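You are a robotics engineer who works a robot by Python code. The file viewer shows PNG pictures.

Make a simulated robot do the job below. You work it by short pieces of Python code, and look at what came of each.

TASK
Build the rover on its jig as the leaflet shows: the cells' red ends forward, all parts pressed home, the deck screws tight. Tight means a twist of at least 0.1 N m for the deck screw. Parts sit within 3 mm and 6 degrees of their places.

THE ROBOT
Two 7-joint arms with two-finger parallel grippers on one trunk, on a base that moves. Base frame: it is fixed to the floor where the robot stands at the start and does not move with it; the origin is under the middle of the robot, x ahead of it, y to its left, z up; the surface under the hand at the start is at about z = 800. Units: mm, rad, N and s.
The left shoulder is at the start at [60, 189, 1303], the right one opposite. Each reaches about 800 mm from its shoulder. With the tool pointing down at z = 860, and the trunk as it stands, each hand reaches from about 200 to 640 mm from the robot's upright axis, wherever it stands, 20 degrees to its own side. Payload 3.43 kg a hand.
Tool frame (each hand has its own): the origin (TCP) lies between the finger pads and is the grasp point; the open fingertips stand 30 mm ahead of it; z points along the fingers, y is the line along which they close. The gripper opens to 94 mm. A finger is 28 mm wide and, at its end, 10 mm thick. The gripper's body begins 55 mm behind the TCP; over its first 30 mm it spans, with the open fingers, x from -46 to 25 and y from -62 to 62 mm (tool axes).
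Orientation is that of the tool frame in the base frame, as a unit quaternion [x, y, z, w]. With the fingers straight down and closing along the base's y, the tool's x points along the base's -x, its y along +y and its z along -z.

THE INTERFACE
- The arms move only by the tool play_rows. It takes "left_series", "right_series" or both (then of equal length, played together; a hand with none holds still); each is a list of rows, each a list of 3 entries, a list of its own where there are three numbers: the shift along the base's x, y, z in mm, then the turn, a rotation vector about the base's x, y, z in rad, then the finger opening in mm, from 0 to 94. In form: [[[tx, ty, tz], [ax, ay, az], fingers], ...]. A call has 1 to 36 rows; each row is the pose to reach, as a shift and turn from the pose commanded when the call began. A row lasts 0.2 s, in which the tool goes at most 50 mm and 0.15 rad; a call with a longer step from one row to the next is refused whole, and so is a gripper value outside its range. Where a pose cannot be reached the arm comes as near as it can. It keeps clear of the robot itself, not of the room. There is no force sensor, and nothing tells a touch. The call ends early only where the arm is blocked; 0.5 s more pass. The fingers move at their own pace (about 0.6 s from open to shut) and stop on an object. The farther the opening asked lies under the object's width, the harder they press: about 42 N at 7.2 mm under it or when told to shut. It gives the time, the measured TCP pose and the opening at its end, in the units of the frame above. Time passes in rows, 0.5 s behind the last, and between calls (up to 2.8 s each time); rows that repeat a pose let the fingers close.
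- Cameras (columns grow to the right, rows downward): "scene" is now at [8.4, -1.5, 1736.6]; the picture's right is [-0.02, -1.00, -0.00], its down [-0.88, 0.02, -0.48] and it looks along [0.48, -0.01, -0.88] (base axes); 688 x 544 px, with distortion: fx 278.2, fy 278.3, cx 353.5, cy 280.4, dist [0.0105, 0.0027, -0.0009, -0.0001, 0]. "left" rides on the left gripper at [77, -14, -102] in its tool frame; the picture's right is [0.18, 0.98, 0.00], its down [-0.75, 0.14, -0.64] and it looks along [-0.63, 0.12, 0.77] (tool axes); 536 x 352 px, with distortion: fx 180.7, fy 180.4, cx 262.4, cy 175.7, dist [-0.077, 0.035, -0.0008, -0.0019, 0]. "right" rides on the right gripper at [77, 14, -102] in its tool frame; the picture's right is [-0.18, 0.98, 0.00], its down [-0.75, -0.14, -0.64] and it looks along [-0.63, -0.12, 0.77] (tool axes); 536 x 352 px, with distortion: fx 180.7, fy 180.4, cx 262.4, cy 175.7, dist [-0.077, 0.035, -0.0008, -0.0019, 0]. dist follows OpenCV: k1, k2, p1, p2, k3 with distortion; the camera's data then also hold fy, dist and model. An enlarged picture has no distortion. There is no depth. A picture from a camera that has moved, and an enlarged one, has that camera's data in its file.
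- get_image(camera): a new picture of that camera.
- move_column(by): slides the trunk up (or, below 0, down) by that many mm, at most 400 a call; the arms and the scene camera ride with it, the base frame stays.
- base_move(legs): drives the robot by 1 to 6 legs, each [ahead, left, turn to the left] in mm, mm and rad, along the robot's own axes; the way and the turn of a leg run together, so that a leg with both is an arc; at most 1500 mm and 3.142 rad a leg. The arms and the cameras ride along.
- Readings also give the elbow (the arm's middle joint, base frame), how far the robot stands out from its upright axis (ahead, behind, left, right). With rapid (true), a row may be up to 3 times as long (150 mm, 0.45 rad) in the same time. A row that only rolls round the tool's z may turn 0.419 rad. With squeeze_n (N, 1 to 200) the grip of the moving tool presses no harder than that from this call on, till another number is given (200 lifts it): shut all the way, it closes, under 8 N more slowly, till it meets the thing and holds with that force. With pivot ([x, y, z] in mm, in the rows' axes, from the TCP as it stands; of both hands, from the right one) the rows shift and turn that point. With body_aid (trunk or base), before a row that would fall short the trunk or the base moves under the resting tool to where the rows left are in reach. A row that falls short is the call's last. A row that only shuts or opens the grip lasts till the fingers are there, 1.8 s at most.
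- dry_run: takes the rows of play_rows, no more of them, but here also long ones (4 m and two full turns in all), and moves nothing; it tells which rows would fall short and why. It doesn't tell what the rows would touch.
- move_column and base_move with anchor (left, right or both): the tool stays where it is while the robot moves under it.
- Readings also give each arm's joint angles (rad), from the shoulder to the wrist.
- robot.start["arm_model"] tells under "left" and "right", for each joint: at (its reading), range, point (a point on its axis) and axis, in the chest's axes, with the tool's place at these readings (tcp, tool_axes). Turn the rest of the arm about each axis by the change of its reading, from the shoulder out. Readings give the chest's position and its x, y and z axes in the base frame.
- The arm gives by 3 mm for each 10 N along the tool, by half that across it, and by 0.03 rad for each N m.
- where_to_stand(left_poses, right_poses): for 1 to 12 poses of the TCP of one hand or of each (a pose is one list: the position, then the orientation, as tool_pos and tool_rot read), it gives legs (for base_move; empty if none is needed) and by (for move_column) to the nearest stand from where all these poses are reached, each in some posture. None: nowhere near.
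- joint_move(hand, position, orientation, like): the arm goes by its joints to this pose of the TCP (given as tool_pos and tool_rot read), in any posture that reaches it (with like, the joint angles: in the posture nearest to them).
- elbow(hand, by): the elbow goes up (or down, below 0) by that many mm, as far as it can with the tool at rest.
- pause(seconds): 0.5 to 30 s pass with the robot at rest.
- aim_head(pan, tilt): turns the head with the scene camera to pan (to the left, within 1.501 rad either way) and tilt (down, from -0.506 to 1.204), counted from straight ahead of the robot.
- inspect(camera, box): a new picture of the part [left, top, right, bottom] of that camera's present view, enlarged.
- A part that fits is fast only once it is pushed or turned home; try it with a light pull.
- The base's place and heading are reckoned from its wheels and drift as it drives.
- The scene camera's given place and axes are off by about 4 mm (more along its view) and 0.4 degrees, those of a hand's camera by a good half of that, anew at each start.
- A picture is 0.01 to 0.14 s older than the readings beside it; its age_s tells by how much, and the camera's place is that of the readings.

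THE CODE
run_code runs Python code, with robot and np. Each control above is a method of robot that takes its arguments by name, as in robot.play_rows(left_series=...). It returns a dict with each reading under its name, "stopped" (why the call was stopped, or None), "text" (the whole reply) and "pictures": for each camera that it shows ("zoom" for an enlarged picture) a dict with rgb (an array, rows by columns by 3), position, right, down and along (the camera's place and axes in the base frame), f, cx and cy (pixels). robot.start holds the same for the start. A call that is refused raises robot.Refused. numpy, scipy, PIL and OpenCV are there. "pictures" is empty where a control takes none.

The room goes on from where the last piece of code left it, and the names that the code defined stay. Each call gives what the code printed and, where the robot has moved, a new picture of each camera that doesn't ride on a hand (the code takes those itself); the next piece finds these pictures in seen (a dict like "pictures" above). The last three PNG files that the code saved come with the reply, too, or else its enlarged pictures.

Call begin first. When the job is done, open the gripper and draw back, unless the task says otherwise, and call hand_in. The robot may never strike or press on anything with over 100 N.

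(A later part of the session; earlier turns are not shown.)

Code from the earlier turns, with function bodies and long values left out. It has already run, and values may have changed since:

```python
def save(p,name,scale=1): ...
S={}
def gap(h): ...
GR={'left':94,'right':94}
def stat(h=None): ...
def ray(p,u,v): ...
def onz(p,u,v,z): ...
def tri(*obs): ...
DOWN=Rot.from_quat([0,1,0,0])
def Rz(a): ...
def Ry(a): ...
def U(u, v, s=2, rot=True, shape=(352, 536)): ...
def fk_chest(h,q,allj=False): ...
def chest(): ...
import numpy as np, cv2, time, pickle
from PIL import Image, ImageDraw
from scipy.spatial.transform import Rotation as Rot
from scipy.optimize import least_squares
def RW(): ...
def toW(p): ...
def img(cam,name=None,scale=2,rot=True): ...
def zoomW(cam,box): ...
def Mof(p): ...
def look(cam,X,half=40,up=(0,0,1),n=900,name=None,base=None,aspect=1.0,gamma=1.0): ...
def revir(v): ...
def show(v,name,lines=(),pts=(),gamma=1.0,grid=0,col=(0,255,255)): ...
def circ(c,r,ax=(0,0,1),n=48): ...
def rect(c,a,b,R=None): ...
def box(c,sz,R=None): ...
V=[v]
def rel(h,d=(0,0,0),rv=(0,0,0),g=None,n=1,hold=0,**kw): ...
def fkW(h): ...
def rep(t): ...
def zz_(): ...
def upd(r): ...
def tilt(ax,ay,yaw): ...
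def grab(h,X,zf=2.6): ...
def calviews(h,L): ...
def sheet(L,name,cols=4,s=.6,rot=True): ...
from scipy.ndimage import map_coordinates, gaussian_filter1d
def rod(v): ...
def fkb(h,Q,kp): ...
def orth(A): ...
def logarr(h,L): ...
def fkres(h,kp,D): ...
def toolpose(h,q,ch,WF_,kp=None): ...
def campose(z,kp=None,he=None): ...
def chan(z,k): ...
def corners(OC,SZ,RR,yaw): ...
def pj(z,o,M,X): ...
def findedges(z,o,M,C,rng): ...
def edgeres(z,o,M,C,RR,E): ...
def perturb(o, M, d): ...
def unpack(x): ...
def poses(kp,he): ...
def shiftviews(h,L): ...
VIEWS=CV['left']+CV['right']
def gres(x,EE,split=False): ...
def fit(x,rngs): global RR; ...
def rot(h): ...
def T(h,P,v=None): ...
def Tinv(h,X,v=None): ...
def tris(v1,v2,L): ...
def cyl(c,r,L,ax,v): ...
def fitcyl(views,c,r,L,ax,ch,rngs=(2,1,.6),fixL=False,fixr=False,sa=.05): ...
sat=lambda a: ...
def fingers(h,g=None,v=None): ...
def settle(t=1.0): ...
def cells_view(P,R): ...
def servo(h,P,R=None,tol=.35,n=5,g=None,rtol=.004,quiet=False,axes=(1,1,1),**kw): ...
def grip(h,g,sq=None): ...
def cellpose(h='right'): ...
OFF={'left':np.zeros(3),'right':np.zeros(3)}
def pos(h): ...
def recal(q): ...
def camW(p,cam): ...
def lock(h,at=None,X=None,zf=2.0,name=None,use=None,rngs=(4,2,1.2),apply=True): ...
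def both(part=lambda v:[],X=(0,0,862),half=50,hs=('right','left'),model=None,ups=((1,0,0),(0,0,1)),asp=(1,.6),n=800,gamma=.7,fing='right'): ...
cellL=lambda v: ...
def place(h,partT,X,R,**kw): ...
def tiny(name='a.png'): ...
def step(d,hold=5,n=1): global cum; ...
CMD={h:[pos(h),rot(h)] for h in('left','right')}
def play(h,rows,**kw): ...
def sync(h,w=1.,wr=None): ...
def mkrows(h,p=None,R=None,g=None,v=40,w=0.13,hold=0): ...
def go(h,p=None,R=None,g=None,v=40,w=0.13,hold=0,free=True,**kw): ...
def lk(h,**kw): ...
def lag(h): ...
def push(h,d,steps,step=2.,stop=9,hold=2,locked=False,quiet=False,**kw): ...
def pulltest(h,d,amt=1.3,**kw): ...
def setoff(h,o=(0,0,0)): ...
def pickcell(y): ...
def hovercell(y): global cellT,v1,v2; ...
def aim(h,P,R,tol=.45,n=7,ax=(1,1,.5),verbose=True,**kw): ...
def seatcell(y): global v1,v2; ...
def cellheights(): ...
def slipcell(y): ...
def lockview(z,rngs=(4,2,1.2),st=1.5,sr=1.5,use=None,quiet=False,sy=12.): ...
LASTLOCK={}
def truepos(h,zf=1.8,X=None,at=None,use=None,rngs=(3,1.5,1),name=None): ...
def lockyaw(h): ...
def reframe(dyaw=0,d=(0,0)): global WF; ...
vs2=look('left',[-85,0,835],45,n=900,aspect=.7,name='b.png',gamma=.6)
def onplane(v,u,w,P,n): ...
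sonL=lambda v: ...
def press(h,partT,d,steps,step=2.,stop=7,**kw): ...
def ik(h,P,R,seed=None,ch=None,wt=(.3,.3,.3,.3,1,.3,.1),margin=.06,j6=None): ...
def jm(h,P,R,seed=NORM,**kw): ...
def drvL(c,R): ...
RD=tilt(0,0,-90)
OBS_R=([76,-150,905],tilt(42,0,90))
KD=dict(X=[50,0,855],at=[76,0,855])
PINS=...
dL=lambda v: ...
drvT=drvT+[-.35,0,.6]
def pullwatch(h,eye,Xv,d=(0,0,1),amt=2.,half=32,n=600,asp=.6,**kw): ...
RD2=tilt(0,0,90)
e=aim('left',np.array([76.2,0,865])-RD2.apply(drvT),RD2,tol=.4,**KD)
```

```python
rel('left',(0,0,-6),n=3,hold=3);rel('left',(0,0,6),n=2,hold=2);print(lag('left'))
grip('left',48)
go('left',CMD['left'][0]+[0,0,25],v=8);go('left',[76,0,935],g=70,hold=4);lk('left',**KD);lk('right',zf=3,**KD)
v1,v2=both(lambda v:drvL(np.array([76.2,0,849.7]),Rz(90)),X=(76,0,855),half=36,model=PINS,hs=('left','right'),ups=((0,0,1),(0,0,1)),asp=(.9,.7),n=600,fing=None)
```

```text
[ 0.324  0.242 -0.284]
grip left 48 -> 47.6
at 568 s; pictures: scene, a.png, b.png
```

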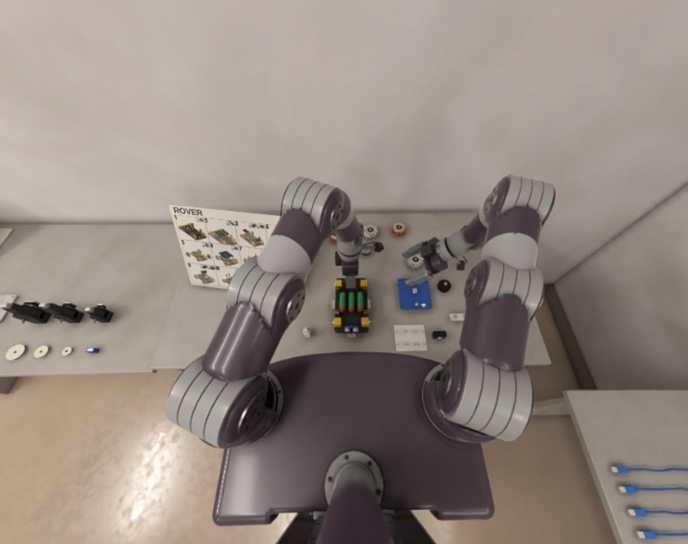

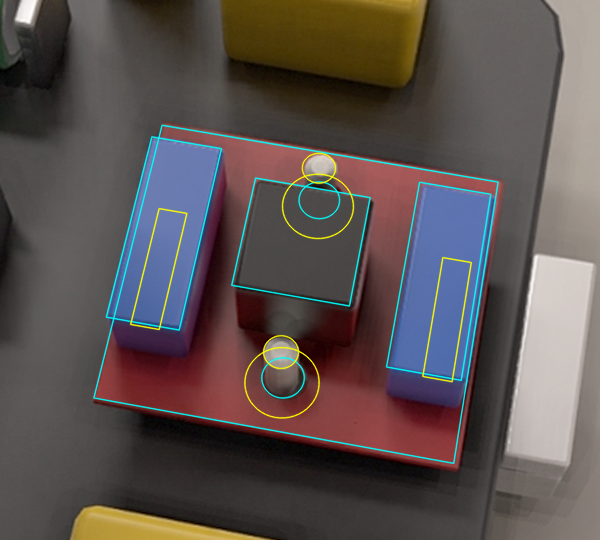

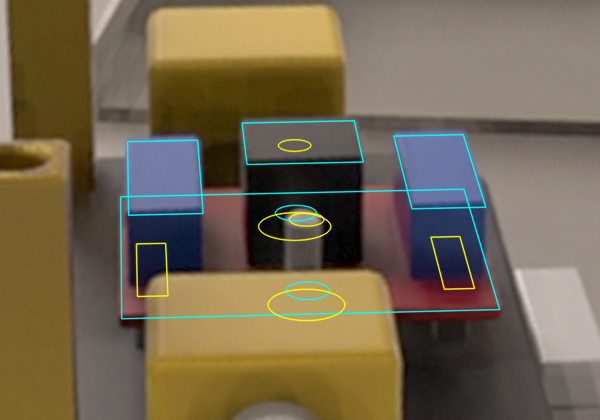

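```python
go('left',[60,10,1000]);go('left',[0,100,1050],DOWN,g=94);go('left',[-100,330,1080],DOWN)
go('right',[40,-230,1020],tilt(0,0,90));go('right',[-100,-350,1080],DOWN,hold=5)
stat()
sc=img('scene');v=look('scene',[270,-90,810],260,up=(1,0,0),n=1000,aspect=.6,name='a.png')
Vs=v
white=lambda a:a.min(2)
for s in(1,-1):
    for x_ in(1,-1):
        L=[z for z in VIEWS if s*z['position'][1]>15 or abs(z['position'][1])<25]
        print(s,x_,len(L))
ims=[]
for z in (V[0],V[1],vs2):
    L=[l for s in(1,-1) for x_ in(1,-1) for l in cyl([x_*71.25,s*66.7,852],2.7,14,[0,1,0],z)+cyl([x_*71.25,s*58.2,852],6,3,[0,1,0],z)]
    ims.append(show(z,None,L,gamma=.7))
Image.fromarray(np.hstack([ims[0][180:280,190:340],ims[0][190:290,780:930],ims[0][810:910,170:320],ims[0][810:910,790:940]]).repeat(2,0).repeat(2,1)).save('b.png')
Image.fromarray(np.hstack([ims[1][720:920,50:250],ims[1][730:930,920:1120],ims[2][350:630:1,120:340][40:240,:200]]).repeat(2,0).repeat(2,1)).save('c.png')
```

```text
left [ -98.665  330.389 1079.737] z [-0.     0.001 -1.   ] y [0.005 1.    0.001] gap 93.6 q [ 0.52   0.494  0.127  2.321 -0.002  0.199 -0.522]
right [-100.077 -350.79  1079.565] z [-0.001  0.002 -1.   ] y [-0.007  1.     0.002] gap 93.4 q [ 0.583  0.625 -0.087  2.389  0.009  0.215 -0.597]
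1 1 33
1 -1 33
-1 1 35
-1 -1 35
at 580 s; pictures: scene, a.png, b.png, c.png
```

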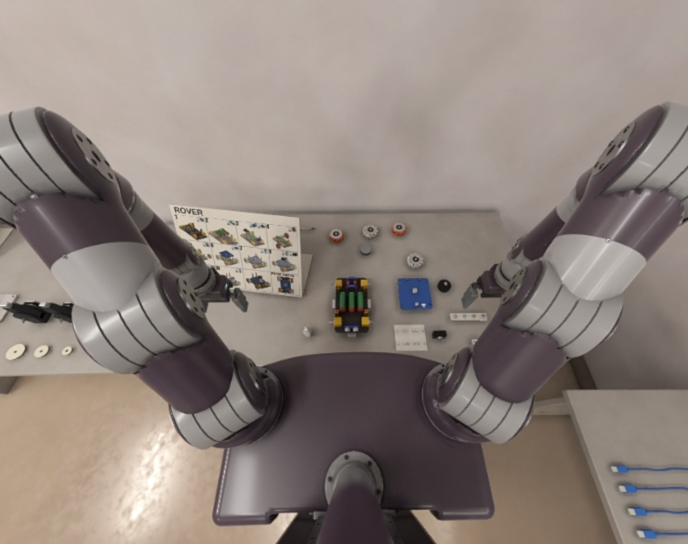

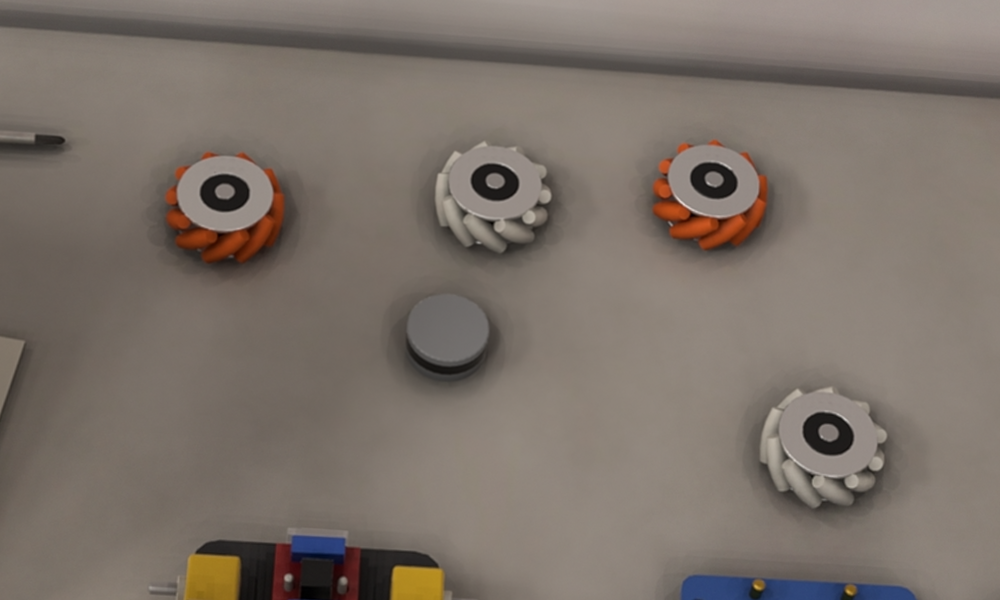

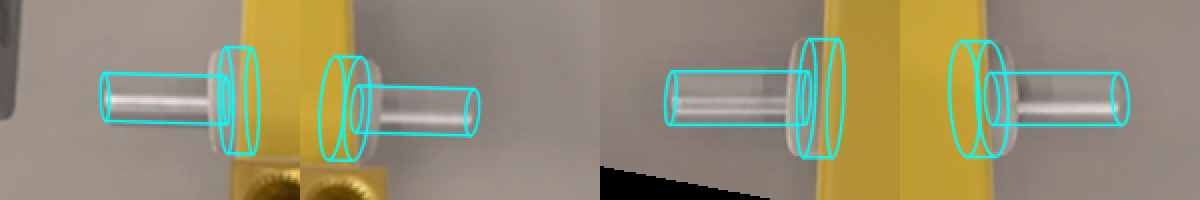

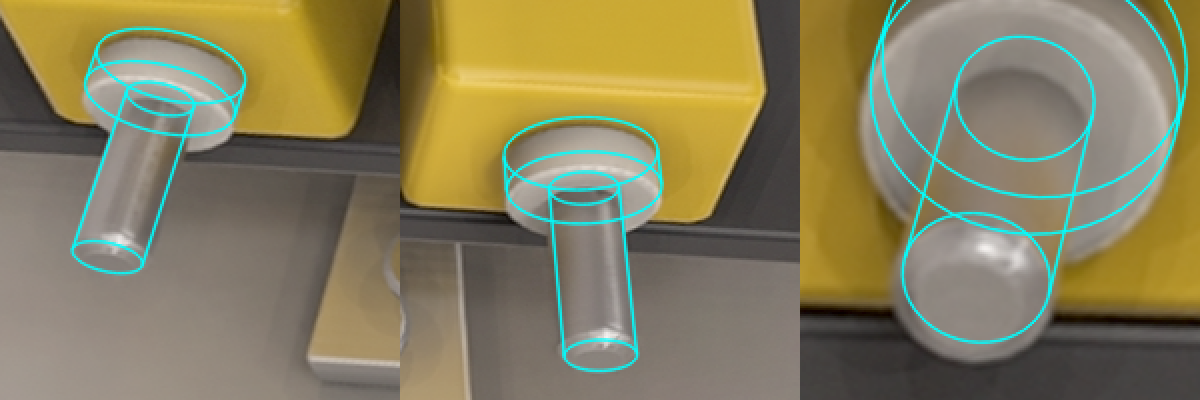

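```python
WH={k:onz(Vs,*uv,824) for k,uv in dict(o1=(224,191),w1=(495,181),o2=(714,180),w2=(828,433),head=(448,327)).items()}
for k in WH: print(k,WH[k].round(1))
print('dia',np.linalg.norm(onz(Vs,166,208,812)-onz(Vs,285,208,812)))
print('robot',toW(S['chest position']),S['robot x, y, heading'])
def chest_at(dx=0,dy=0,z=None):
    c,A=chest();c=c+RW().apply([dx,dy,0])
    if z is not None: c[2]=z
    return c,A
def mountR(s,th,ph=0):
    "s: +1 left side, -1 right side; th: cone angle to the axle; ph: swing of the wrist toward the robot"
    return Ry(-ph)*tilt(-s*(90-th),0,s*90)
def pickR(th,az): return Rz(az)*Ry(-th)*DOWN
def best(h,P,R,ch,seeds=None):
    out=[]
    for sd in seeds or [[0,.7,.5,1.5,a,b,c] for a,b,c in[(0,.4,0),(1.3,.7,0),(-1.3,.7,0),(1.3,-.7,0),(-1.3,-.7,0),(0,-.4,0)]]:
        q,e=ik(h,P,R,sd,ch,wt=(.1,)*7)
        if e<1 and not any(np.abs(q[4:]-o[4:]).max()<.6 for o in out): out.append(q)
    return [q.round(2).tolist() for q in out]
for dx,zc in[(120,1290),(160,1290),(160,1230)]:
    ch=chest_at(dx,0,zc);print('---',dx,zc)
    for h,k in[('left','o1'),('left','w1'),('right','o2'),('right','w2')]:
        sh=toW(ch[0])+[60,189 if h=='left' else -189,0];az=np.degrees(np.arctan2(*(WH[k]-sh)[1::-1]))
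        R=pickR(43,az);print(k,round(az),best(h,WH[k]*[1,1,0]+[0,0,812]-R.apply([0,0,20]),R,ch,[[0,1.2,.3,1,0,0,0]]))
    for h,s,x_,ph in[('left',1,-71,0),('left',1,71,25),('right',-1,71,0),('right',-1,-71,0)]:
        R=mountR(s,43,ph);print(h,x_,best(h,np.array([x_,s*75,851.5])-R.apply([0,0,20]),R,ch))
Image.fromarray(np.zeros((4,4,3),np.uint8)).save('a.png')
```

```text
o1 [319.8  56.1 824. ]
w1 [337.6 -86.2 824. ]
o2 [ 347.6 -205.   824. ]
w2 [ 189.1 -253.3  824. ]
head [240.8 -62.5 824. ]
dia 62.21935894329075
robot [-405.013   -0.452 1293.3  ] [91.7, -124.0, 0.226]
--- 120 1290
o1 -14 [[-0.24, 1.46, 0.45, 0.94, 0.0, -0.46, 0.0]]
w1 -26 [[-0.46, 1.72, 0.19, 0.65, 0.0, -0.17, -0.0]]
o2 -2 [[0.03, 1.49, 0.41, 0.89, 0.0, -0.41, 0.0]]
w2 -9 [[0.15, 1.21, 0.81, 1.29, 0.0, -0.91, 0.0]]
left -71 [[0.32, 0.85, 1.38, 1.26, 1.6, 0.77, -0.49]]
left 71 [[0.21, 0.8, 1.6, 0.72, 1.71, 0.9, -0.54], [0.22, 1.33, 0.5, 1.67, -1.17, -1.01, 2.16]]
right 71 [[0.17, 1.08, 0.86, 1.24, 1.43, 0.82, -0.04], [0.17, 0.88, 1.35, 0.76, -1.87, -0.86, -2.94]]
right -71 [[0.32, 0.84, 1.38, 1.26, 1.59, 0.77, -0.48]]
--- 160 1290
o1 -15 [[-0.26, 1.36, 0.57, 1.06, 0.0, -0.6, 0.0]]
w1 -28 [[-0.49, 1.55, 0.35, 0.83, 0.0, -0.34, -0.0]]
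o2 -2 [[0.03, 1.38, 0.53, 1.03, 0.0, -0.55, 0.0]]
w2 -10 [[0.17, 1.18, 0.89, 1.35, 0.0, -1.03, 0.0]]
left -71 [[0.41, 0.8, 1.53, 1.23, 1.58, 0.73, -0.59]]
left 71 [[0.26, 1.34, 0.57, 1.72, -1.13, -1.04, 2.01]]
right 71 [[0.2, 1.0, 1.01, 1.26, 1.49, 0.8, -0.17]]
right -71 [[0.41, 0.79, 1.54, 1.23, 1.58, 0.73, -0.58]]
--- 160 1230
o1 -15 [[-0.26, 1.13, 0.62, 1.25, 0.0, -0.6, 0.0]]
w1 -28 [[-0.49, 1.3, 0.44, 1.02, 0.0, -0.37, -0.0]]
o2 -2 [[0.03, 1.15, 0.58, 1.21, 0.0, -0.56, 0.0]]
w2 -10 [[0.17, 0.95, 0.91, 1.57, 0.0, -1.04, 0.0]]
left -71 [[0.42, 0.47, 1.58, 1.49, 1.55, 0.73, -0.55]]
left 71 [[0.26, 1.13, 0.58, 1.93, -1.13, -1.05, 2.0]]
right 71 [[0.2, 0.75, 1.04, 1.45, 1.47, 0.8, -0.14]]
right -71 [[0.41, 0.46, 1.58, 1.49, 1.54, 0.73, -0.54]]
at 580 s; pictures: none, as the robot has not moved
```

```python
def resync():
    settle(1.5)
    for h in CMD: CMD[h]=[pos(h),rot(h)]
def drive(dx,dy=0):
    r=upd(robot.base_move(legs=[[dx,dy,0]]));print(r['stopped'],S['robot x, y, heading']);resync()
def refind(h,P=None,rngs=(8,4,2,1)):
    setoff('left');setoff('right')
    go(h,[0,0,1020] if P is None else P,DOWN,hold=6)
    t=truepos(h,rngs=rngs,zf=2.2,name='c.png');d=t-pos(h);yw=lockyaw(h);print('refind',d.round(1),yw.round(1),LASTLOCK[h]['lockq'])
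    reframe(-yw[2],-d[:2]);lk(h,zf=2.2);print(OFF,lockyaw(h).round(1));sync(h)
drive(120)
refind('left')
print(toW(S['chest position']))
```

```text
None [209.8, -98.9, 0.222]
refind [-1.2  0.7 -0.3] [ 0.  -2.8 12. ] (146, np.float64(0.16392266794763932))
{'left': array([ 0.029,  0.004, -0.333]), 'right': array([0., 0., 0.])} [-0.1 -2.4 -0.2]
[-288.549   -4.199 1289.4  ]
at 586 s; pictures: scene, c.png
```

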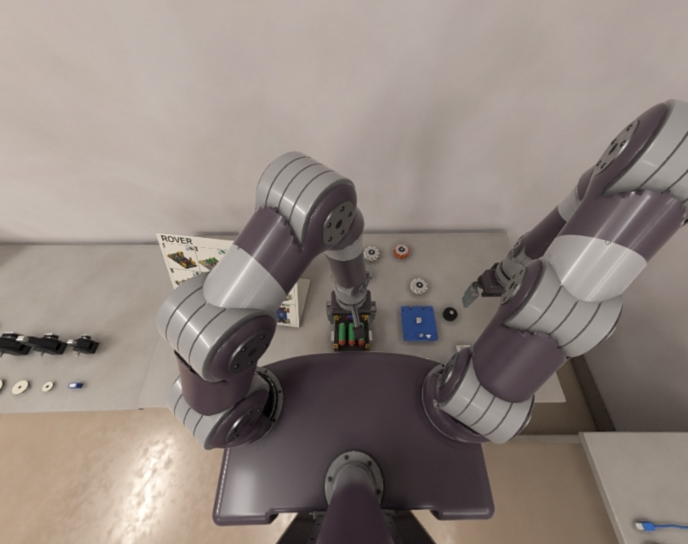

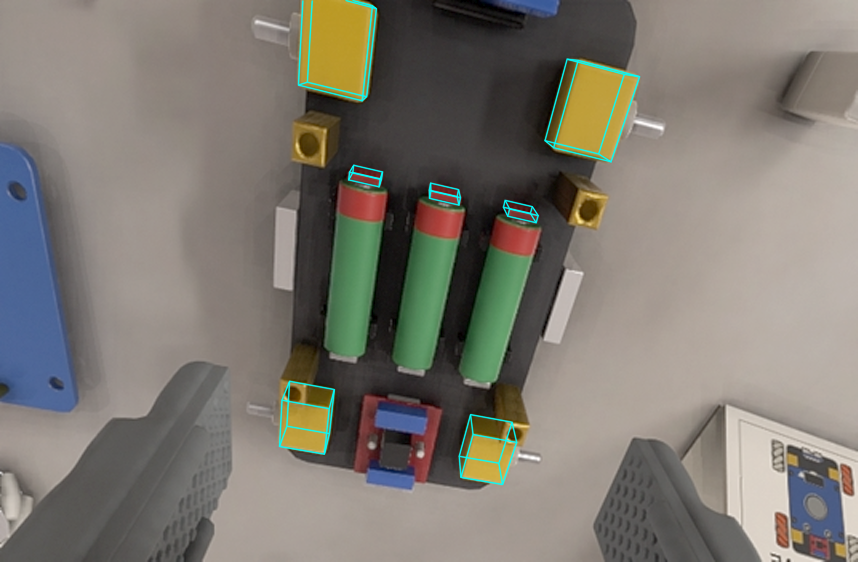

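```python
go('left',[60,0,1100],DOWN);go('left',[150,-20,1100],pickR(30,-27),hold=4);stat('left')
go('left',[170,-10,1130],pickR(45,10),hold=5);stat('left')
q1=img('left','a.png')
go('left',[100,-60,1100],pickR(20,-27));go('left',[60,-80,1100],tilt(0,0,-27),hold=3);stat('left')
q2=img('scene');zq=zoomW('scene',[150,215,330,345]);save(zq,'b.png',1.6)
```

```text
left [ 148.371  -20.643 1099.227] z [ 0.446 -0.231 -0.865] y [ 0.459  0.889 -0.   ] gap 93.6 q [-0.513  0.012  1.077  1.513 -0.819  0.019  0.843]
left [ 172.496  -10.585 1128.157] z [ 0.698  0.122 -0.705] y [-0.176  0.984 -0.004] gap 93.6 q [-0.717 -0.234  1.597  1.002 -1.267  0.611  1.916]
left [  58.878  -80.518 1097.554] z [-0.002  0.002 -1.   ] y [0.455 0.891 0.001] gap 93.6 q [-0.752  0.628  0.065  1.902 -0.002  0.548  0.274]
at 594 s; pictures: scene, a.png, b.png
```

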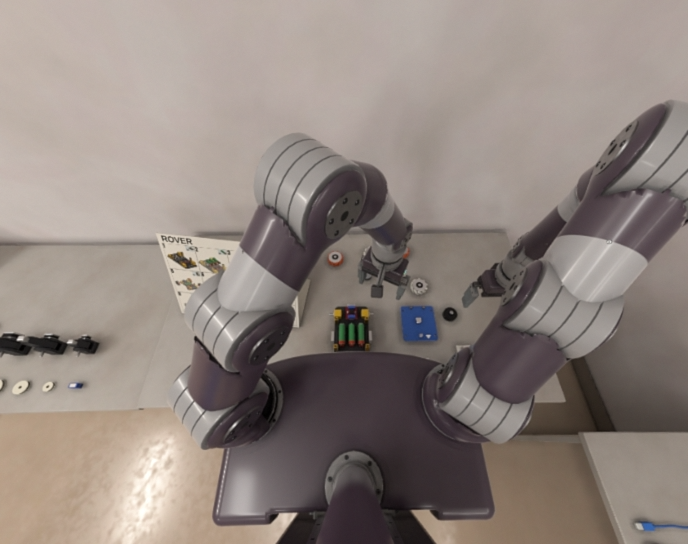

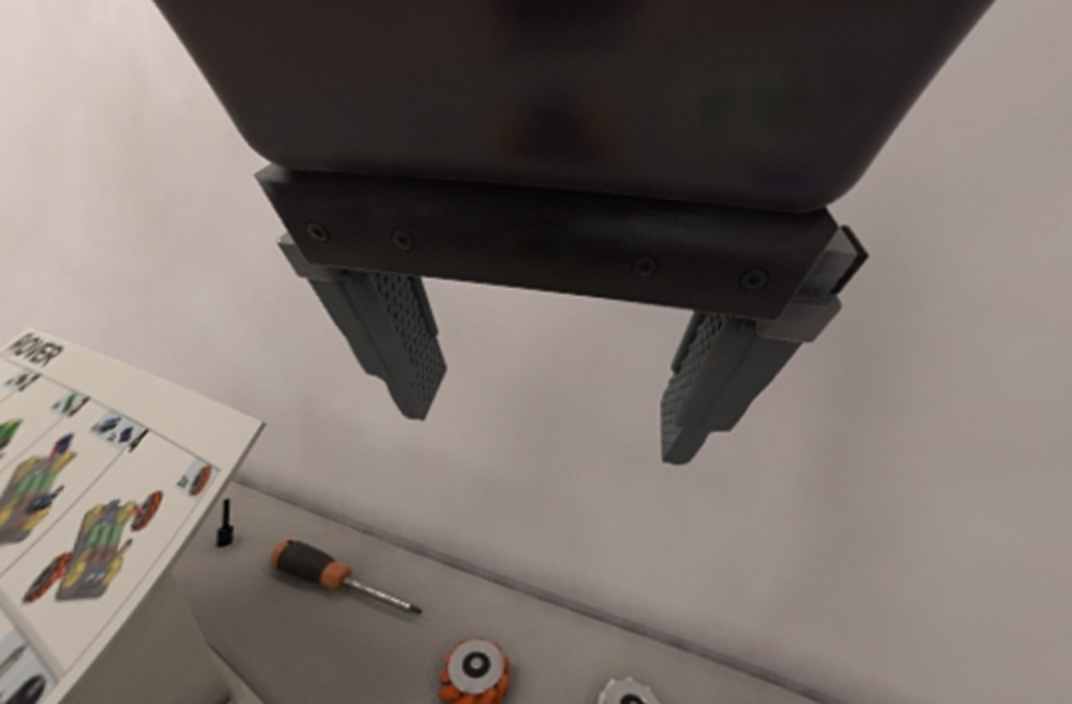

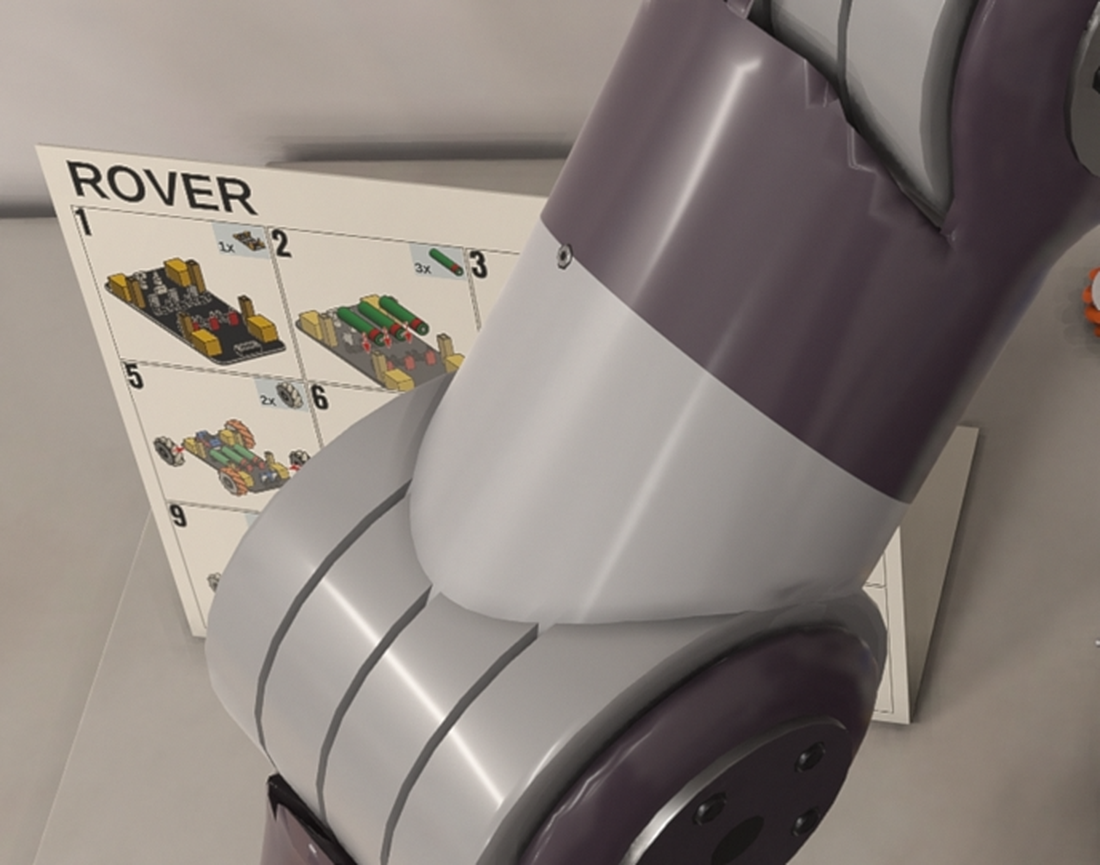

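```python
TR,e=tri((q1,*U(262,424)),(sc,299,217));print(TR,e)
TL,e=tri((q1,*U(26,328)),(zq,*U(36,145,1.6,False)));print(TL,e)
BR=onz(zq,*U(910,722,1.6,False),802);BL=onz(zq,*U(193,636,1.6,False),802);BK=onz(zq,*U(978,428,1.6,False),802);print(BR,BL,BK)
for n,uv,z_ in[('ant2',(224,542),802),('sd tip',(421,611),805),('sd end',(272,552),815),('wall',(830,700),800),('wall',(240,482),800),('o1',(477,664),824)]: print(n,onz(q1,*U(*uv),z_).round(1))
LEAF=dict(TR=TR,TL=TL,BR=BR,BL=BL)
def leafpts():
    a,b=np.meshgrid(np.linspace(0,1,46),np.linspace(0,1,32));a=a.ravel()[:,None];b=b.ravel()[:,None]
    P=(1-b)*((1-a)*BR+a*BL)+b*((1-a)*TR+a*TL)
    # the prop behind it
    back=BK-BR;mid=(1-a)*(BR+.75*(TR-BR))+a*(BL+.75*(TL-BL));Q=(1-b)*((1-a)*BR+a*BL+back)+b*mid
    return np.vstack([P,Q])
from scipy.spatial import cKDTree
LT=cKDTree(leafpts())
def gridbox(x,y,z,n=(4,7,3)):
    return np.array([[a,b,c] for a in np.linspace(*x,n[0]) for b in np.linspace(*y,n[1]) for c in np.linspace(*z,n[2])])
def handpts(h,g=94):
    sy=14 if h=='right' else -14
    fing=np.vstack([gridbox((-14,14),(s*g/2,s*(g/2+10)),(15,30),(2,2,2)) for s in(1,-1)]+[gridbox((-14,14),(s*g/2,s*(g/2+16)),(-55,15),(2,2,4)) for s in(1,-1)])
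    return dict(fing=fing,body=gridbox((-46,25),(-64,64),(-125,-55),(4,7,4)),cam=gridbox((58,100),(sy-22,sy+22),(-125,-82),(3,3,3)))
def clear(h,P,R,q=None,g=94,pr=True):
    if q is None: q,e=ik(h,P,R)
    out={}
    for k,p in handpts(h,g).items():
        W_=np.array(P,float)+R.apply(p);out[k]=(round(LT.query(W_)[0].min()),round(W_[:,2].min()),round(W_[:,0].max()))
    c,A=chest();pts=np.array([toW(c+A@p) for p in fk_chest(h,q,True)[2]])
    for k,(a,b,r_) in dict(wrist=(np.array(P,float)+R.apply([0,0,-125]),pts[5],48),fore=(pts[3],pts[5],50),upper=(pts[2],pts[3],65)).items():
        W_=np.linspace(a,b,12);out[k]=(round(LT.query(W_)[0].min()-r_),round(W_[:,2].min()-r_),round(W_[:,0].max()+r_))
    if pr: print(np.round(q,2),'(leaflet gap, lowest z, farthest x)',out)
    return out
for az in(-14,0,8):
    R=pickR(43,az);P=np.array([320,56,812])-R.apply([0,0,20]);clear('left',P,R,ik('left',P,R,[-.3,1.4,.4,1,0,-.4,0])[0])
for th,ph in[(43,0),(43,25),(48,30),(43,40)]:
    R=mountR(1,th,ph);P=np.array([71,95,851.5])-R.apply([0,0,20]);q,e=ik('left',P,R,[.2,.8,1.3,1,1.6,.8,-.5]);print(th,ph,e);clear('left',P,R,q,70)
Image.fromarray(np.zeros((4,4,3),np.uint8)).save('a.png')
```

```text
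[ 191.64   156.16  1065.491] [1.991 1.991]
[ 247.052  573.48  1064.06 ] [1.614 1.614]
[ 43.116 178.838 802.   ] [100.496 597.03  802.   ] [231.853 152.394 802.   ]
ant2 [343.8 441.  802. ]
sd tip [365.8 151.  805. ]
sd end [346.5 358.1 815. ]
wall [ 461.1 -272.3  800. ]
wall [448.6 583.  800. ]
o1 [322.2  59.8 824. ]
[-0.23  1.47  0.41  0.97 -0.03 -0.46  0.02] (leaflet gap, lowest z, farthest x) {'fing': (65, 795, 350), 'body': (29, 850, 318), 'cam': (61, 818, 213), 'wrist': (20, 870, 272), 'fore': (15, 925, 219), 'upper': (145, 1159, 126)}
[-0.32  1.6   0.12  1.16  0.45 -0.5  -0.17] (leaflet gap, lowest z, farthest x) {'fing': (57, 795, 337), 'body': (38, 850, 302), 'cam': (91, 818, 208), 'wrist': (57, 870, 269), 'fore': (51, 925, 214), 'upper': (152, 1162, 130)}
[-0.37  1.68 -0.03  1.2   0.73 -0.51 -0.28] (leaflet gap, lowest z, farthest x) {'fing': (58, 795, 345), 'body': (51, 850, 312), 'cam': (106, 818, 214), 'wrist': (72, 870, 270), 'fore': (71, 925, 216), 'upper': (156, 1159, 127)}
43 0 0.0021044378645640924
[ 0.24  1.09  0.82  1.24  1.33  0.82 -0.02] (leaflet gap, lowest z, farthest x) {'fing': (16, 834, 122), 'body': (3, 869, 135), 'cam': (36, 963, 107), 'wrist': (4, 902, 119), 'fore': (37, 957, 121), 'upper': (203, 1213, 105)}
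43 25 1.2870898307247218
[ 0.3   0.79  1.6   0.69  1.59  0.9  -0.49] (leaflet gap, lowest z, farthest x) {'fing': (12, 817, 120), 'body': (5, 840, 122), 'cam': (79, 950, 56), 'wrist': (36, 893, 77), 'fore': (86, 943, 55), 'upper': (248, 1196, 21)}
48 30 0.0019240257653200532
[ 0.27  0.75  1.6   0.82  1.82  0.88 -0.74] (leaflet gap, lowest z, farthest x) {'fing': (20, 814, 118), 'body': (2, 841, 114), 'cam': (93, 947, 45), 'wrist': (47, 897, 65), 'fore': (104, 948, 36), 'upper': (251, 1204, 24)}
43 40 38.43406969552465
[ 0.29  0.79  1.6   0.75  1.79  0.9  -0.84] (leaflet gap, lowest z, farthest x) {'fing': (23, 810, 116), 'body': (5, 824, 109), 'cam': (100, 932, 27), 'wrist': (47, 879, 55), 'fore': (97, 940, 41), 'upper': (247, 1196, 22)}
at 594 s; pictures: none, as the robot has not moved
```

```python
def grasp_pose(c,R,zlow=801.5): return np.array([c[0],c[1],zlow])-R.apply([14,0,30])
def pathcheck(h,P,R,n=5,g=94):
    q=np.array(S[h+'_joint angles']);p0,R0=CMD[h];rv=(R*R0.inv()).as_rotvec();m={}
    for i in range(1,n+1):
        Pi=p0+(np.array(P,float)-p0)*i/n;Ri=Rot.from_rotvec(rv*i/n)*R0;q,e=ik(h,Pi,Ri,q);o=clear(h,Pi,Ri,q,g,False)
        for k in o: m[k]=(min(m.get(k,(1e9,1e9))[0],o[k][0]),min(m.get(k,(1e9,1e9))[1],o[k][1]))
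    return m,q
def sgo(h,P,R,minl=15,**kw):
    m,q=pathcheck(h,P,R,g=GR[h]);lo=min(v[0] for v in m.values())
    if lo<minl: raise RuntimeError('too near the leaflet: %s'%m)
    return go(h,P,R,**kw)
c=np.array([321,58,824.])
sgo('left',[200,10,1000],tilt(0,0,-23));stat('left')
sgo('left',[270,20,930],pickR(25,-21),hold=6);stat('left')
w1=look('left',c-[0,0,8],42,up=(1,0,0),n=700,name='a.png')
Rp=pickR(43,2);Pg=grasp_pose(c,Rp)
sgo('left',Pg+[-30,0,65],pickR(43,-15));sgo('left',Pg+[-25,0,50],Rp,hold=6);stat('left')
w2=look('left',c-[0,0,8],42,n=700,name='b.png')
```

```text
left [ 200.234   12.694 1005.253] z [-0.003 -0.    -1.   ] y [ 0.394  0.919 -0.002] gap 93.6 q [-0.389  1.004  0.061  1.515  0.002  0.562 -0.026]
left [270.857  22.469 932.135] z [ 0.394 -0.151 -0.907] y [0.363 0.932 0.002] gap 93.6 q [-0.316  0.935  0.674  1.058  0.588  0.045 -0.646]
left [284.578  60.958 884.371] z [ 0.684  0.022 -0.729] y [-0.034  0.999 -0.002] gap 93.6 q [-0.344  0.965  1.211  0.489  0.805 -0.346 -0.497]
at 602 s; pictures: scene, a.png, b.png
```

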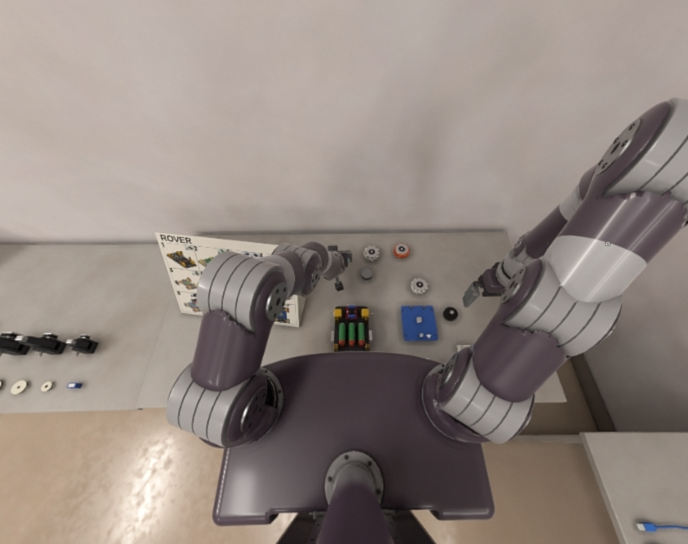

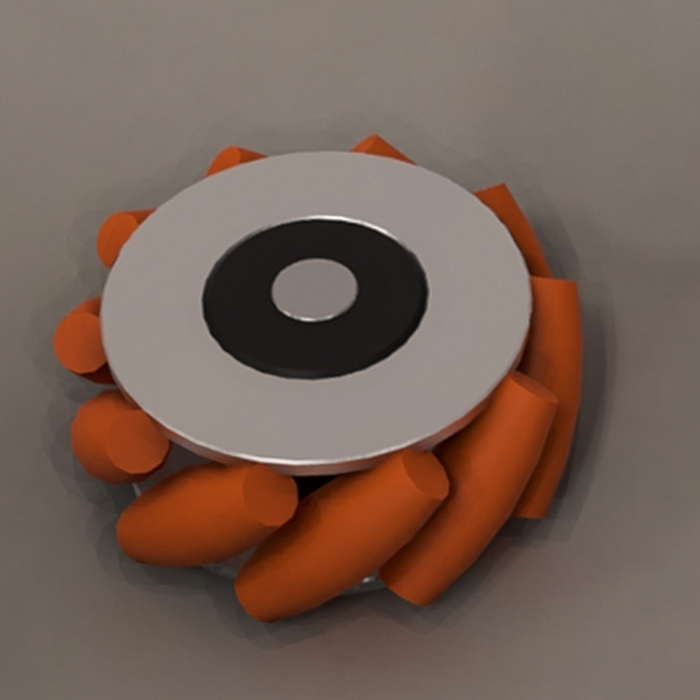

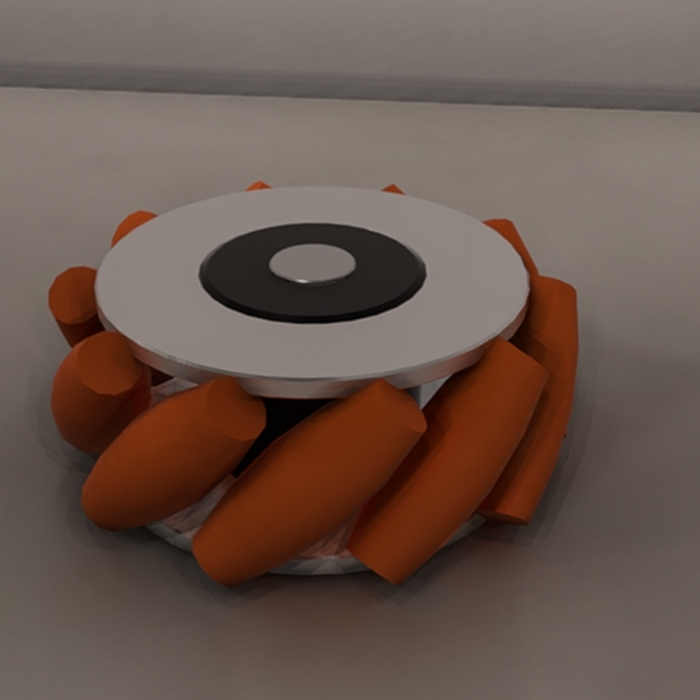

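```python
gray=lambda a:a.mean(2)
def fitrings(views,c,ax,rings,rngs=(3,1.5,.7),free=(),sa=.05,sc_=20,name=None,ch=gray,quiet=False,gmin=1.):
    "rings: list of [radius, offset along ax, sign]; sign +1: brighter outside, -1: brighter inside, 0: either. free: indices of rings whose radius is fitted"
    ax=np.array(ax,float);ax/=np.linalg.norm(ax);e1=np.cross(ax,[0,0,1] if abs(ax[2])<.8 else [1,0,0]);e1/=np.linalg.norm(e1);e2=np.cross(ax,e1)
    r0=np.array([r[0] for r in rings],float);x=np.r_[c,0,0,r0];x0=x.copy()
    def A(x): a=ax+x[3]*e1+x[4]*e2;return a/np.linalg.norm(a)
    def ring(v,x,i,n=96): return pj(v,v['position'],Mof(v),circ(x[:3]+A(x)*rings[i][1],x[5+i],A(x),n)[:-1])[0]
    def sd(H,P):
        t=np.roll(H,-1,0)-H;t/=np.linalg.norm(t,axis=1)[:,None];n=np.stack([t[:,1],-t[:,0]],1)
        if n[0]@(H[0]-H.mean(0))<0: n=-n
        return (P@n.T-(H*n).sum(1)).max(1)
    Is=[cv2.GaussianBlur(ch(v['rgb'].astype(np.float32)),(0,0),1.2) for v in views]
    for rg in rngs:
        EE=[]
        for v,I in zip(views,Is):
            k=v['f']/np.linalg.norm(v['position']-x[:3])
            for i in range(len(rings)):
                H=ring(v,x,i,60);E=[]
                for j,p in enumerate(H):
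                    t=H[(j+1)%60]-H[j-1];t/=np.linalg.norm(t);n=np.array([t[1],-t[0]]);n*=np.sign(n@(p-H.mean(0)))
                    L=min(rg,rings[i][0]*.6)*k+1;ss=np.arange(-L,L,.25);pts=p+ss[:,None]*n
                    if pts.min()<1 or pts[:,0].max()>I.shape[1]-2 or pts[:,1].max()>I.shape[0]-2: continue
                    g=np.gradient(gaussian_filter1d(map_coordinates(I,pts.T[::-1],order=1),2,mode='nearest'))*4
                    g=g*rings[i][2] if rings[i][2] else abs(g);m=g.argmax()
                    if g[m]>gmin and 2<m<len(g)-3: E.append(pts[m])
                if E: EE.append((v,i,np.array(E),k))
        def f(x): return np.r_[np.concatenate([sd(ring(v,x,i),E)/k for v,i,E,k in EE]),(x[:3]-x0[:3])*.1/sc_,x[3:5]*.1/sa,(x[5:]-r0)*[.02 if i in free else 100 for i in range(len(rings))]]
        def g_(x):
            r=f(x);n=len(r)-5-len(rings);e=r[:n];return np.r_[np.sign(e)*.12*np.sqrt(np.log1p((e/.12)**2)),r[n:]]
        s=least_squares(g_,x,x_scale=np.r_[1,1,1,.03,.03,np.ones(len(rings))]);x=s.x
    if not quiet: print('rings',x[:3].round(2),'ax',A(x),'r',x[5:].round(2),'res %.2f'%np.median(abs(f(x))),[len(e[2]) for e in EE])
    if name: Image.fromarray(np.hstack([show(v,None,[circ(x[:3]+A(x)*r[1],x[5+i],A(x)) for i,r in enumerate(rings)],gamma=.75) for v in views])).save(name)
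    return x[:3],A(x),x[5:]
c0,e=tri((w1,315,290),(w2,313,262));print(c0,e)
RG=[[13,-.8,1],[5,0,-1],[24.6,-.8,-1]]
cw,aw,rw=fitrings([w1,w2],c0,[0,0,1],RG,free=(0,1,2),sa=.002,name='a.png',ch=lambda a:a[...,2])
print('bottom edge',onplane(w2,318,574,cw-24.6*Rz(2).apply([1,0,0]),Rz(2).apply([1,0,0])),'width',np.linalg.norm(onz(w1,55,345,815)-onz(w1,584,350,815)))
```

```text
[318.92   61.675 828.509] [0.341 0.341]
rings [319.25  61.6  828.14] ax [ 0.001 -0.005  1.   ] r [12.91  4.96 24.92] res 0.14 [60, 60, 60, 60, 60, 60]
bottom edge [294.733  58.872 802.343] width 64.23219531698733
at 602 s; pictures: a.png
```

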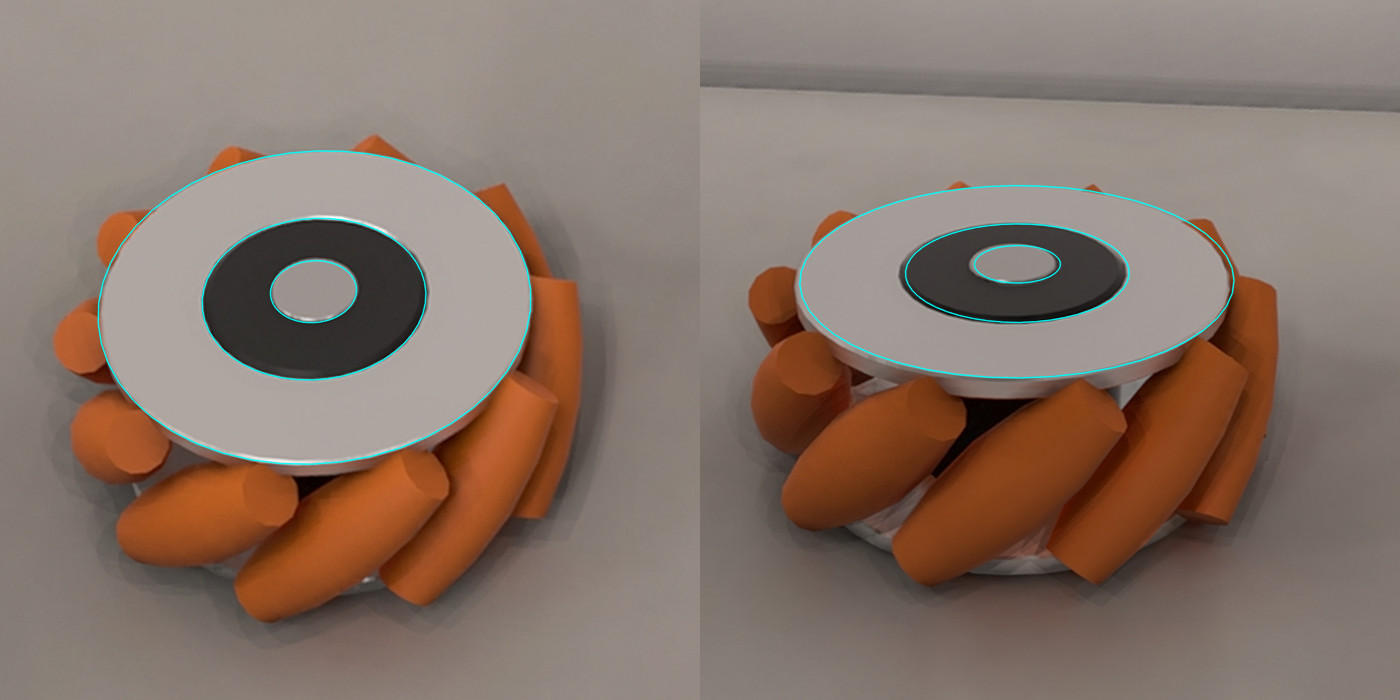

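```python
RG=[[12.95,-.8,1],[4.96,0,-1],[24.9,-.8,-1]]
blue=lambda a:a[...,2]
def wheelL(h,cT,aT):
    c=T(h,cT);a=rot(h).apply(aT);return [circ(c+a*r[1],r[0],a) for r in RG]+[circ(c-a*26.5,3,a),circ(c-a*26.5,12.9,a)]
cw=np.array([319.2,61.9,828.1]);Pg=grasp_pose(cw,Rp,803.3);sync('left',.5)
sgo('left',Pg+[0,0,22],Rp,v=12,hold=3);sync('left',.5)
sgo('left',Pg,Rp,v=6,hold=3);print(lag('left'))
grip('left',0);settle(.5);print(lag('left'));wT=Tinv('left',cw);aT=rot('left').inv().apply([0,0,1])
go('left',CMD['left'][0]+[0,0,25],v=6,hold=4);print(gap('left'))
v=look('left',T('left',wT)-[0,0,10],42,n=700)
c_,a_,_=fitrings([v],T('left',wT),rot('left').apply(aT),RG,name='a.png',ch=blue);print(wT,Tinv('left',c_),aT,rot('left').inv().apply(a_))
wT=Tinv('left',c_);aT=rot('left').inv().apply(a_)
```

```text
[0.997 0.787 1.143]
grip left 0 -> 59.2
[0.422 1.12  0.288]
59.2
rings [319.68  63.36 851.8 ] ax [-0.007 -0.01   1.   ] r [12.95  4.96 24.9 ] res 0.07 [60, 60, 57]
[-2.425 -1.102 11.749] [-2.549  0.055 12.465] [-0.679  0.002 -0.734] [-0.674 -0.007 -0.738]
at 609 s; pictures: scene, a.png
```

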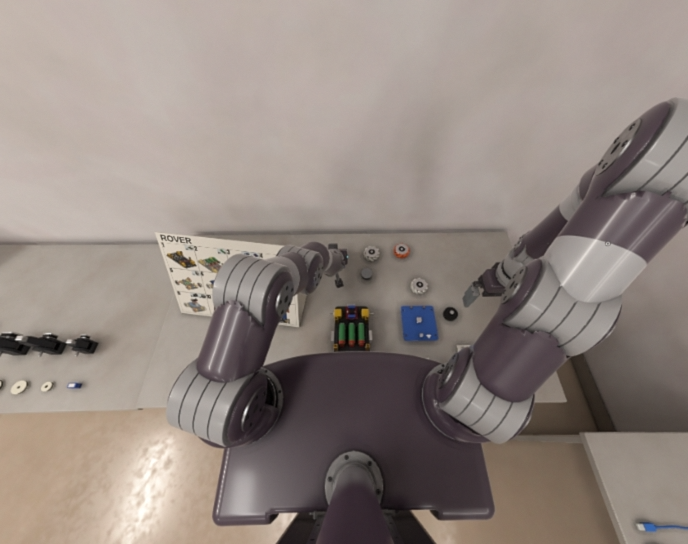

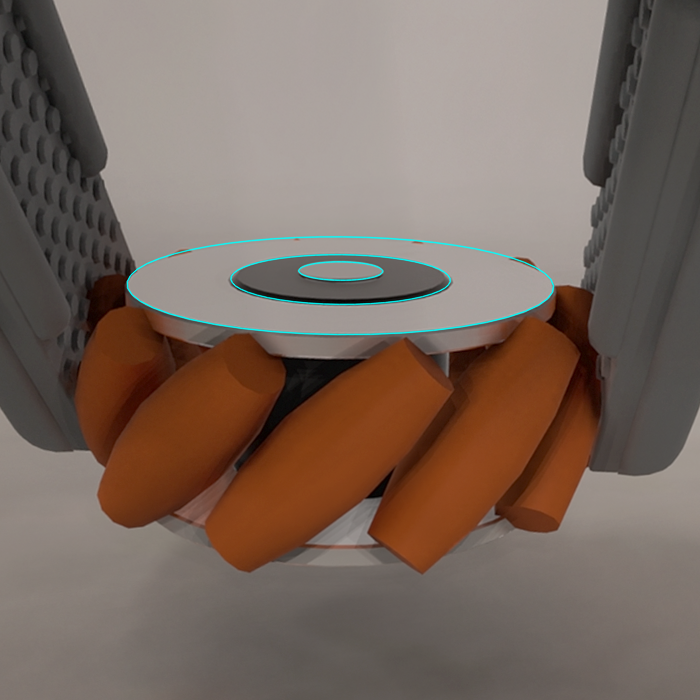

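```python
sgo('left',[280,40,930],pickR(43,-16));sgo('left',[220,20,980],tilt(0,0,-20));stat('left')
sgo('left',[0,100,1000],DOWN,hold=5);stat('left')
m1=look('left',[-95,150,830],45,n=600,up=(1,0,0),name='a.png')
sgo('left',[-70,110,1000],tilt(0,0,90),hold=5);stat('left')
m2=look('left',[-95,150,830],45,n=600,name='b.png')
```

```text
left [219.268  17.65  976.412] z [-0.003  0.003 -1.   ] y [0.341 0.94  0.002] gap 59.2 q [-0.363  1.155 -0.033  1.447 -0.003  0.574  0.01 ]
left [ -0.599  98.324 997.598] z [-0.005 -0.    -1.   ] y [ 0.005  1.    -0.   ] gap 59.2 q [-0.368  0.665  0.302  2.311 -0.019 -0.133  0.375]
left [-68.751 110.329 999.329] z [-0.006  0.006 -1.   ] y [-1.    -0.     0.006] gap 59.2 q [-0.445  0.511  0.548  2.405  0.007 -0.316  2.002]
at 620 s; pictures: scene, a.png, b.png
```

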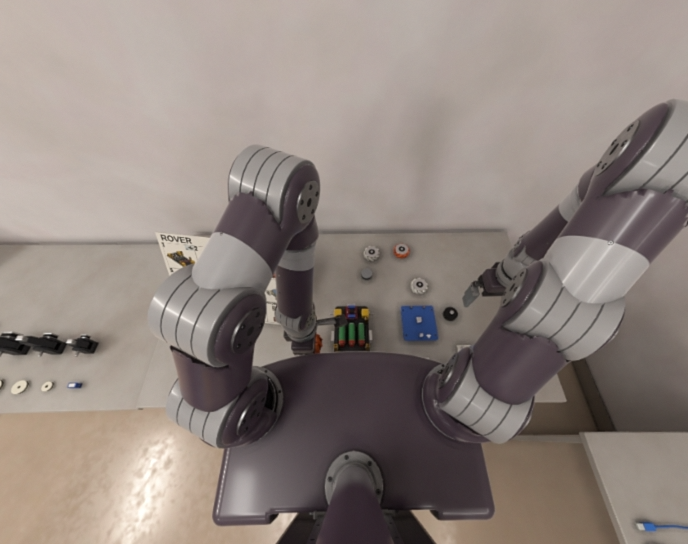

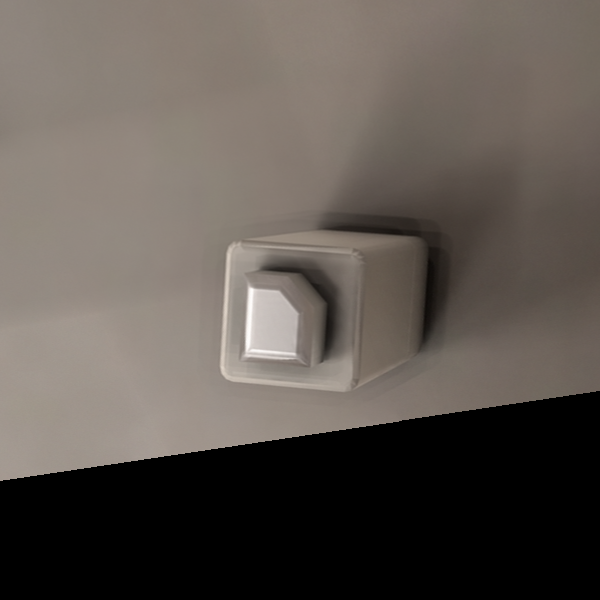

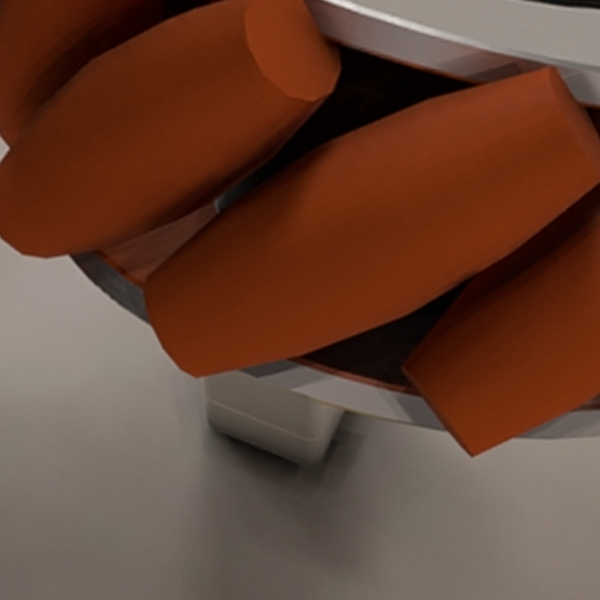

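```python
for a,b in[((428,240),(363,250)),((420,350),(354,391))]:
    P=onz(m1,*a,801);o,d=ray(m1,*b);t=((P-o)[:2]@d[:2])/(d[:2]@d[:2]);print(P.round(1),(o+d*t).round(1))
zt=(o+d*t)[2]
print([onz(m1,*uv,zt).round(1) for uv in[(227,240),(363,250),(354,391),(218,378)]])
sgo('left',[110,70,1020],tilt(0,0,90));stat('left')
sgo('left',[70,50,1000],mountR(1,65));stat('left')
Rm=mountR(1,43)
sgo('left',[-20,80,960],Rm);stat('left')
sgo('left',[-71,110,930],Rm,hold=5);stat('left')
```

```text
[-86.9 135.5 801. ] [-86.6 135.6 852.4]
[-104.9  136.8  801. ] [-105.7  136.4  854.4]
[array([-85.3, 154.3, 854.4]), array([-86.5, 135.2, 854.4]), array([-105.7,  136.4,  854.4]), array([-104.4,  155.6,  854.4])]
left [ 107.148   70.795 1018.975] z [-0.001 -0.001 -1.   ] y [-1.    -0.007  0.001] gap 59.2 q [-0.333  0.684  0.272  1.911  0.009  0.274  1.894]
left [ 69.144  50.835 997.066] z [-0.002 -0.425 -0.905] y [-1.    -0.004  0.004] gap 59.2 q [-0.168  0.33   1.005  1.599  1.29   0.452  0.49 ]
left [-18.454  78.002 961.224] z [ 0.002 -0.733 -0.68 ] y [-1.    -0.004  0.002] gap 59.2 q [ 0.195  0.326  1.44   1.445  1.433  0.812 -0.093]
left [-73.745 106.467 932.312] z [ 0.    -0.732 -0.681] y [-1.    -0.006  0.005] gap 59.2 q [ 0.414  0.468  1.463  1.461  1.389  0.747 -0.333]
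at 626 s; pictures: scene
```

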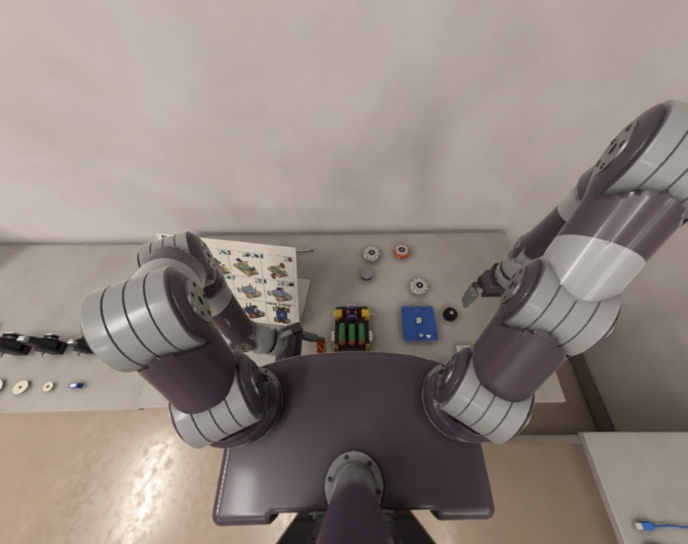

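```python
def wheelR(aT,s,R0):
    a=R0.apply(aT);t=np.array([0,s,0.]);v=np.cross(a,t);return Rot.from_rotvec(v/max(np.linalg.norm(v),1e-9)*np.arcsin(np.linalg.norm(v)))*R0
Rm=wheelR(aT,1,mountR(1,43))
sgo('left',np.array([-71.2,108,895])-Rm.apply(wT),Rm,hold=5)
go('right',[-40,-250,1020],tilt(0,0,90));stat('right')
go('right',[-50,-130,980],tilt(25,0,90));stat('right')
go('right',[-50,-70,935],tilt(38,0,90),hold=5);stat('right')
KW=dict(X=[-40,20,855],at=[-71,75,852])
lk('left',name='c.png',**KW);lk('right',zf=2.6,**KW);print(OFF,lockyaw('left'),lockyaw('right'));sync('left',.8)
vL=look('left',T('left',wT)-[0,12,0],42,n=700,up=(0,-1,0));vR=look('right',T('left',wT)-[0,26,0],42,n=700)
show(vL,'a.png',wheelL('left',wT,aT),gamma=.75);show(vR,'b.png',wheelL('left',wT,aT)[3:],gamma=.6)
```

```text
right [ -42.175 -248.835 1018.83 ] z [-0.004 -0.002 -1.   ] y [-1.    -0.006  0.004] gap 93.4 q [ 0.302  0.618  0.204  2.58   0.009 -0.258 -1.878]
right [ -51.228 -132.463  979.583] z [-0.005  0.423 -0.906] y [-1.    -0.004  0.003] gap 93.4 q [ 0.161  0.911  0.209  2.538 -0.822 -0.607 -1.018]
right [-51.813 -70.923 935.175] z [-0.006  0.617 -0.787] y [-1.    -0.007  0.003] gap 93.4 q [ 0.04   1.157  0.262  2.347 -0.951 -0.86  -0.876]
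{'left': array([ 2.303, -1.124, -0.179]), 'right': array([ 0.833,  3.563, -3.115])} [-1.642 -0.064  1.817] [ 6.677  0.433 -1.93 ]
at 633 s; pictures: scene, c.png, a.png, b.png
```

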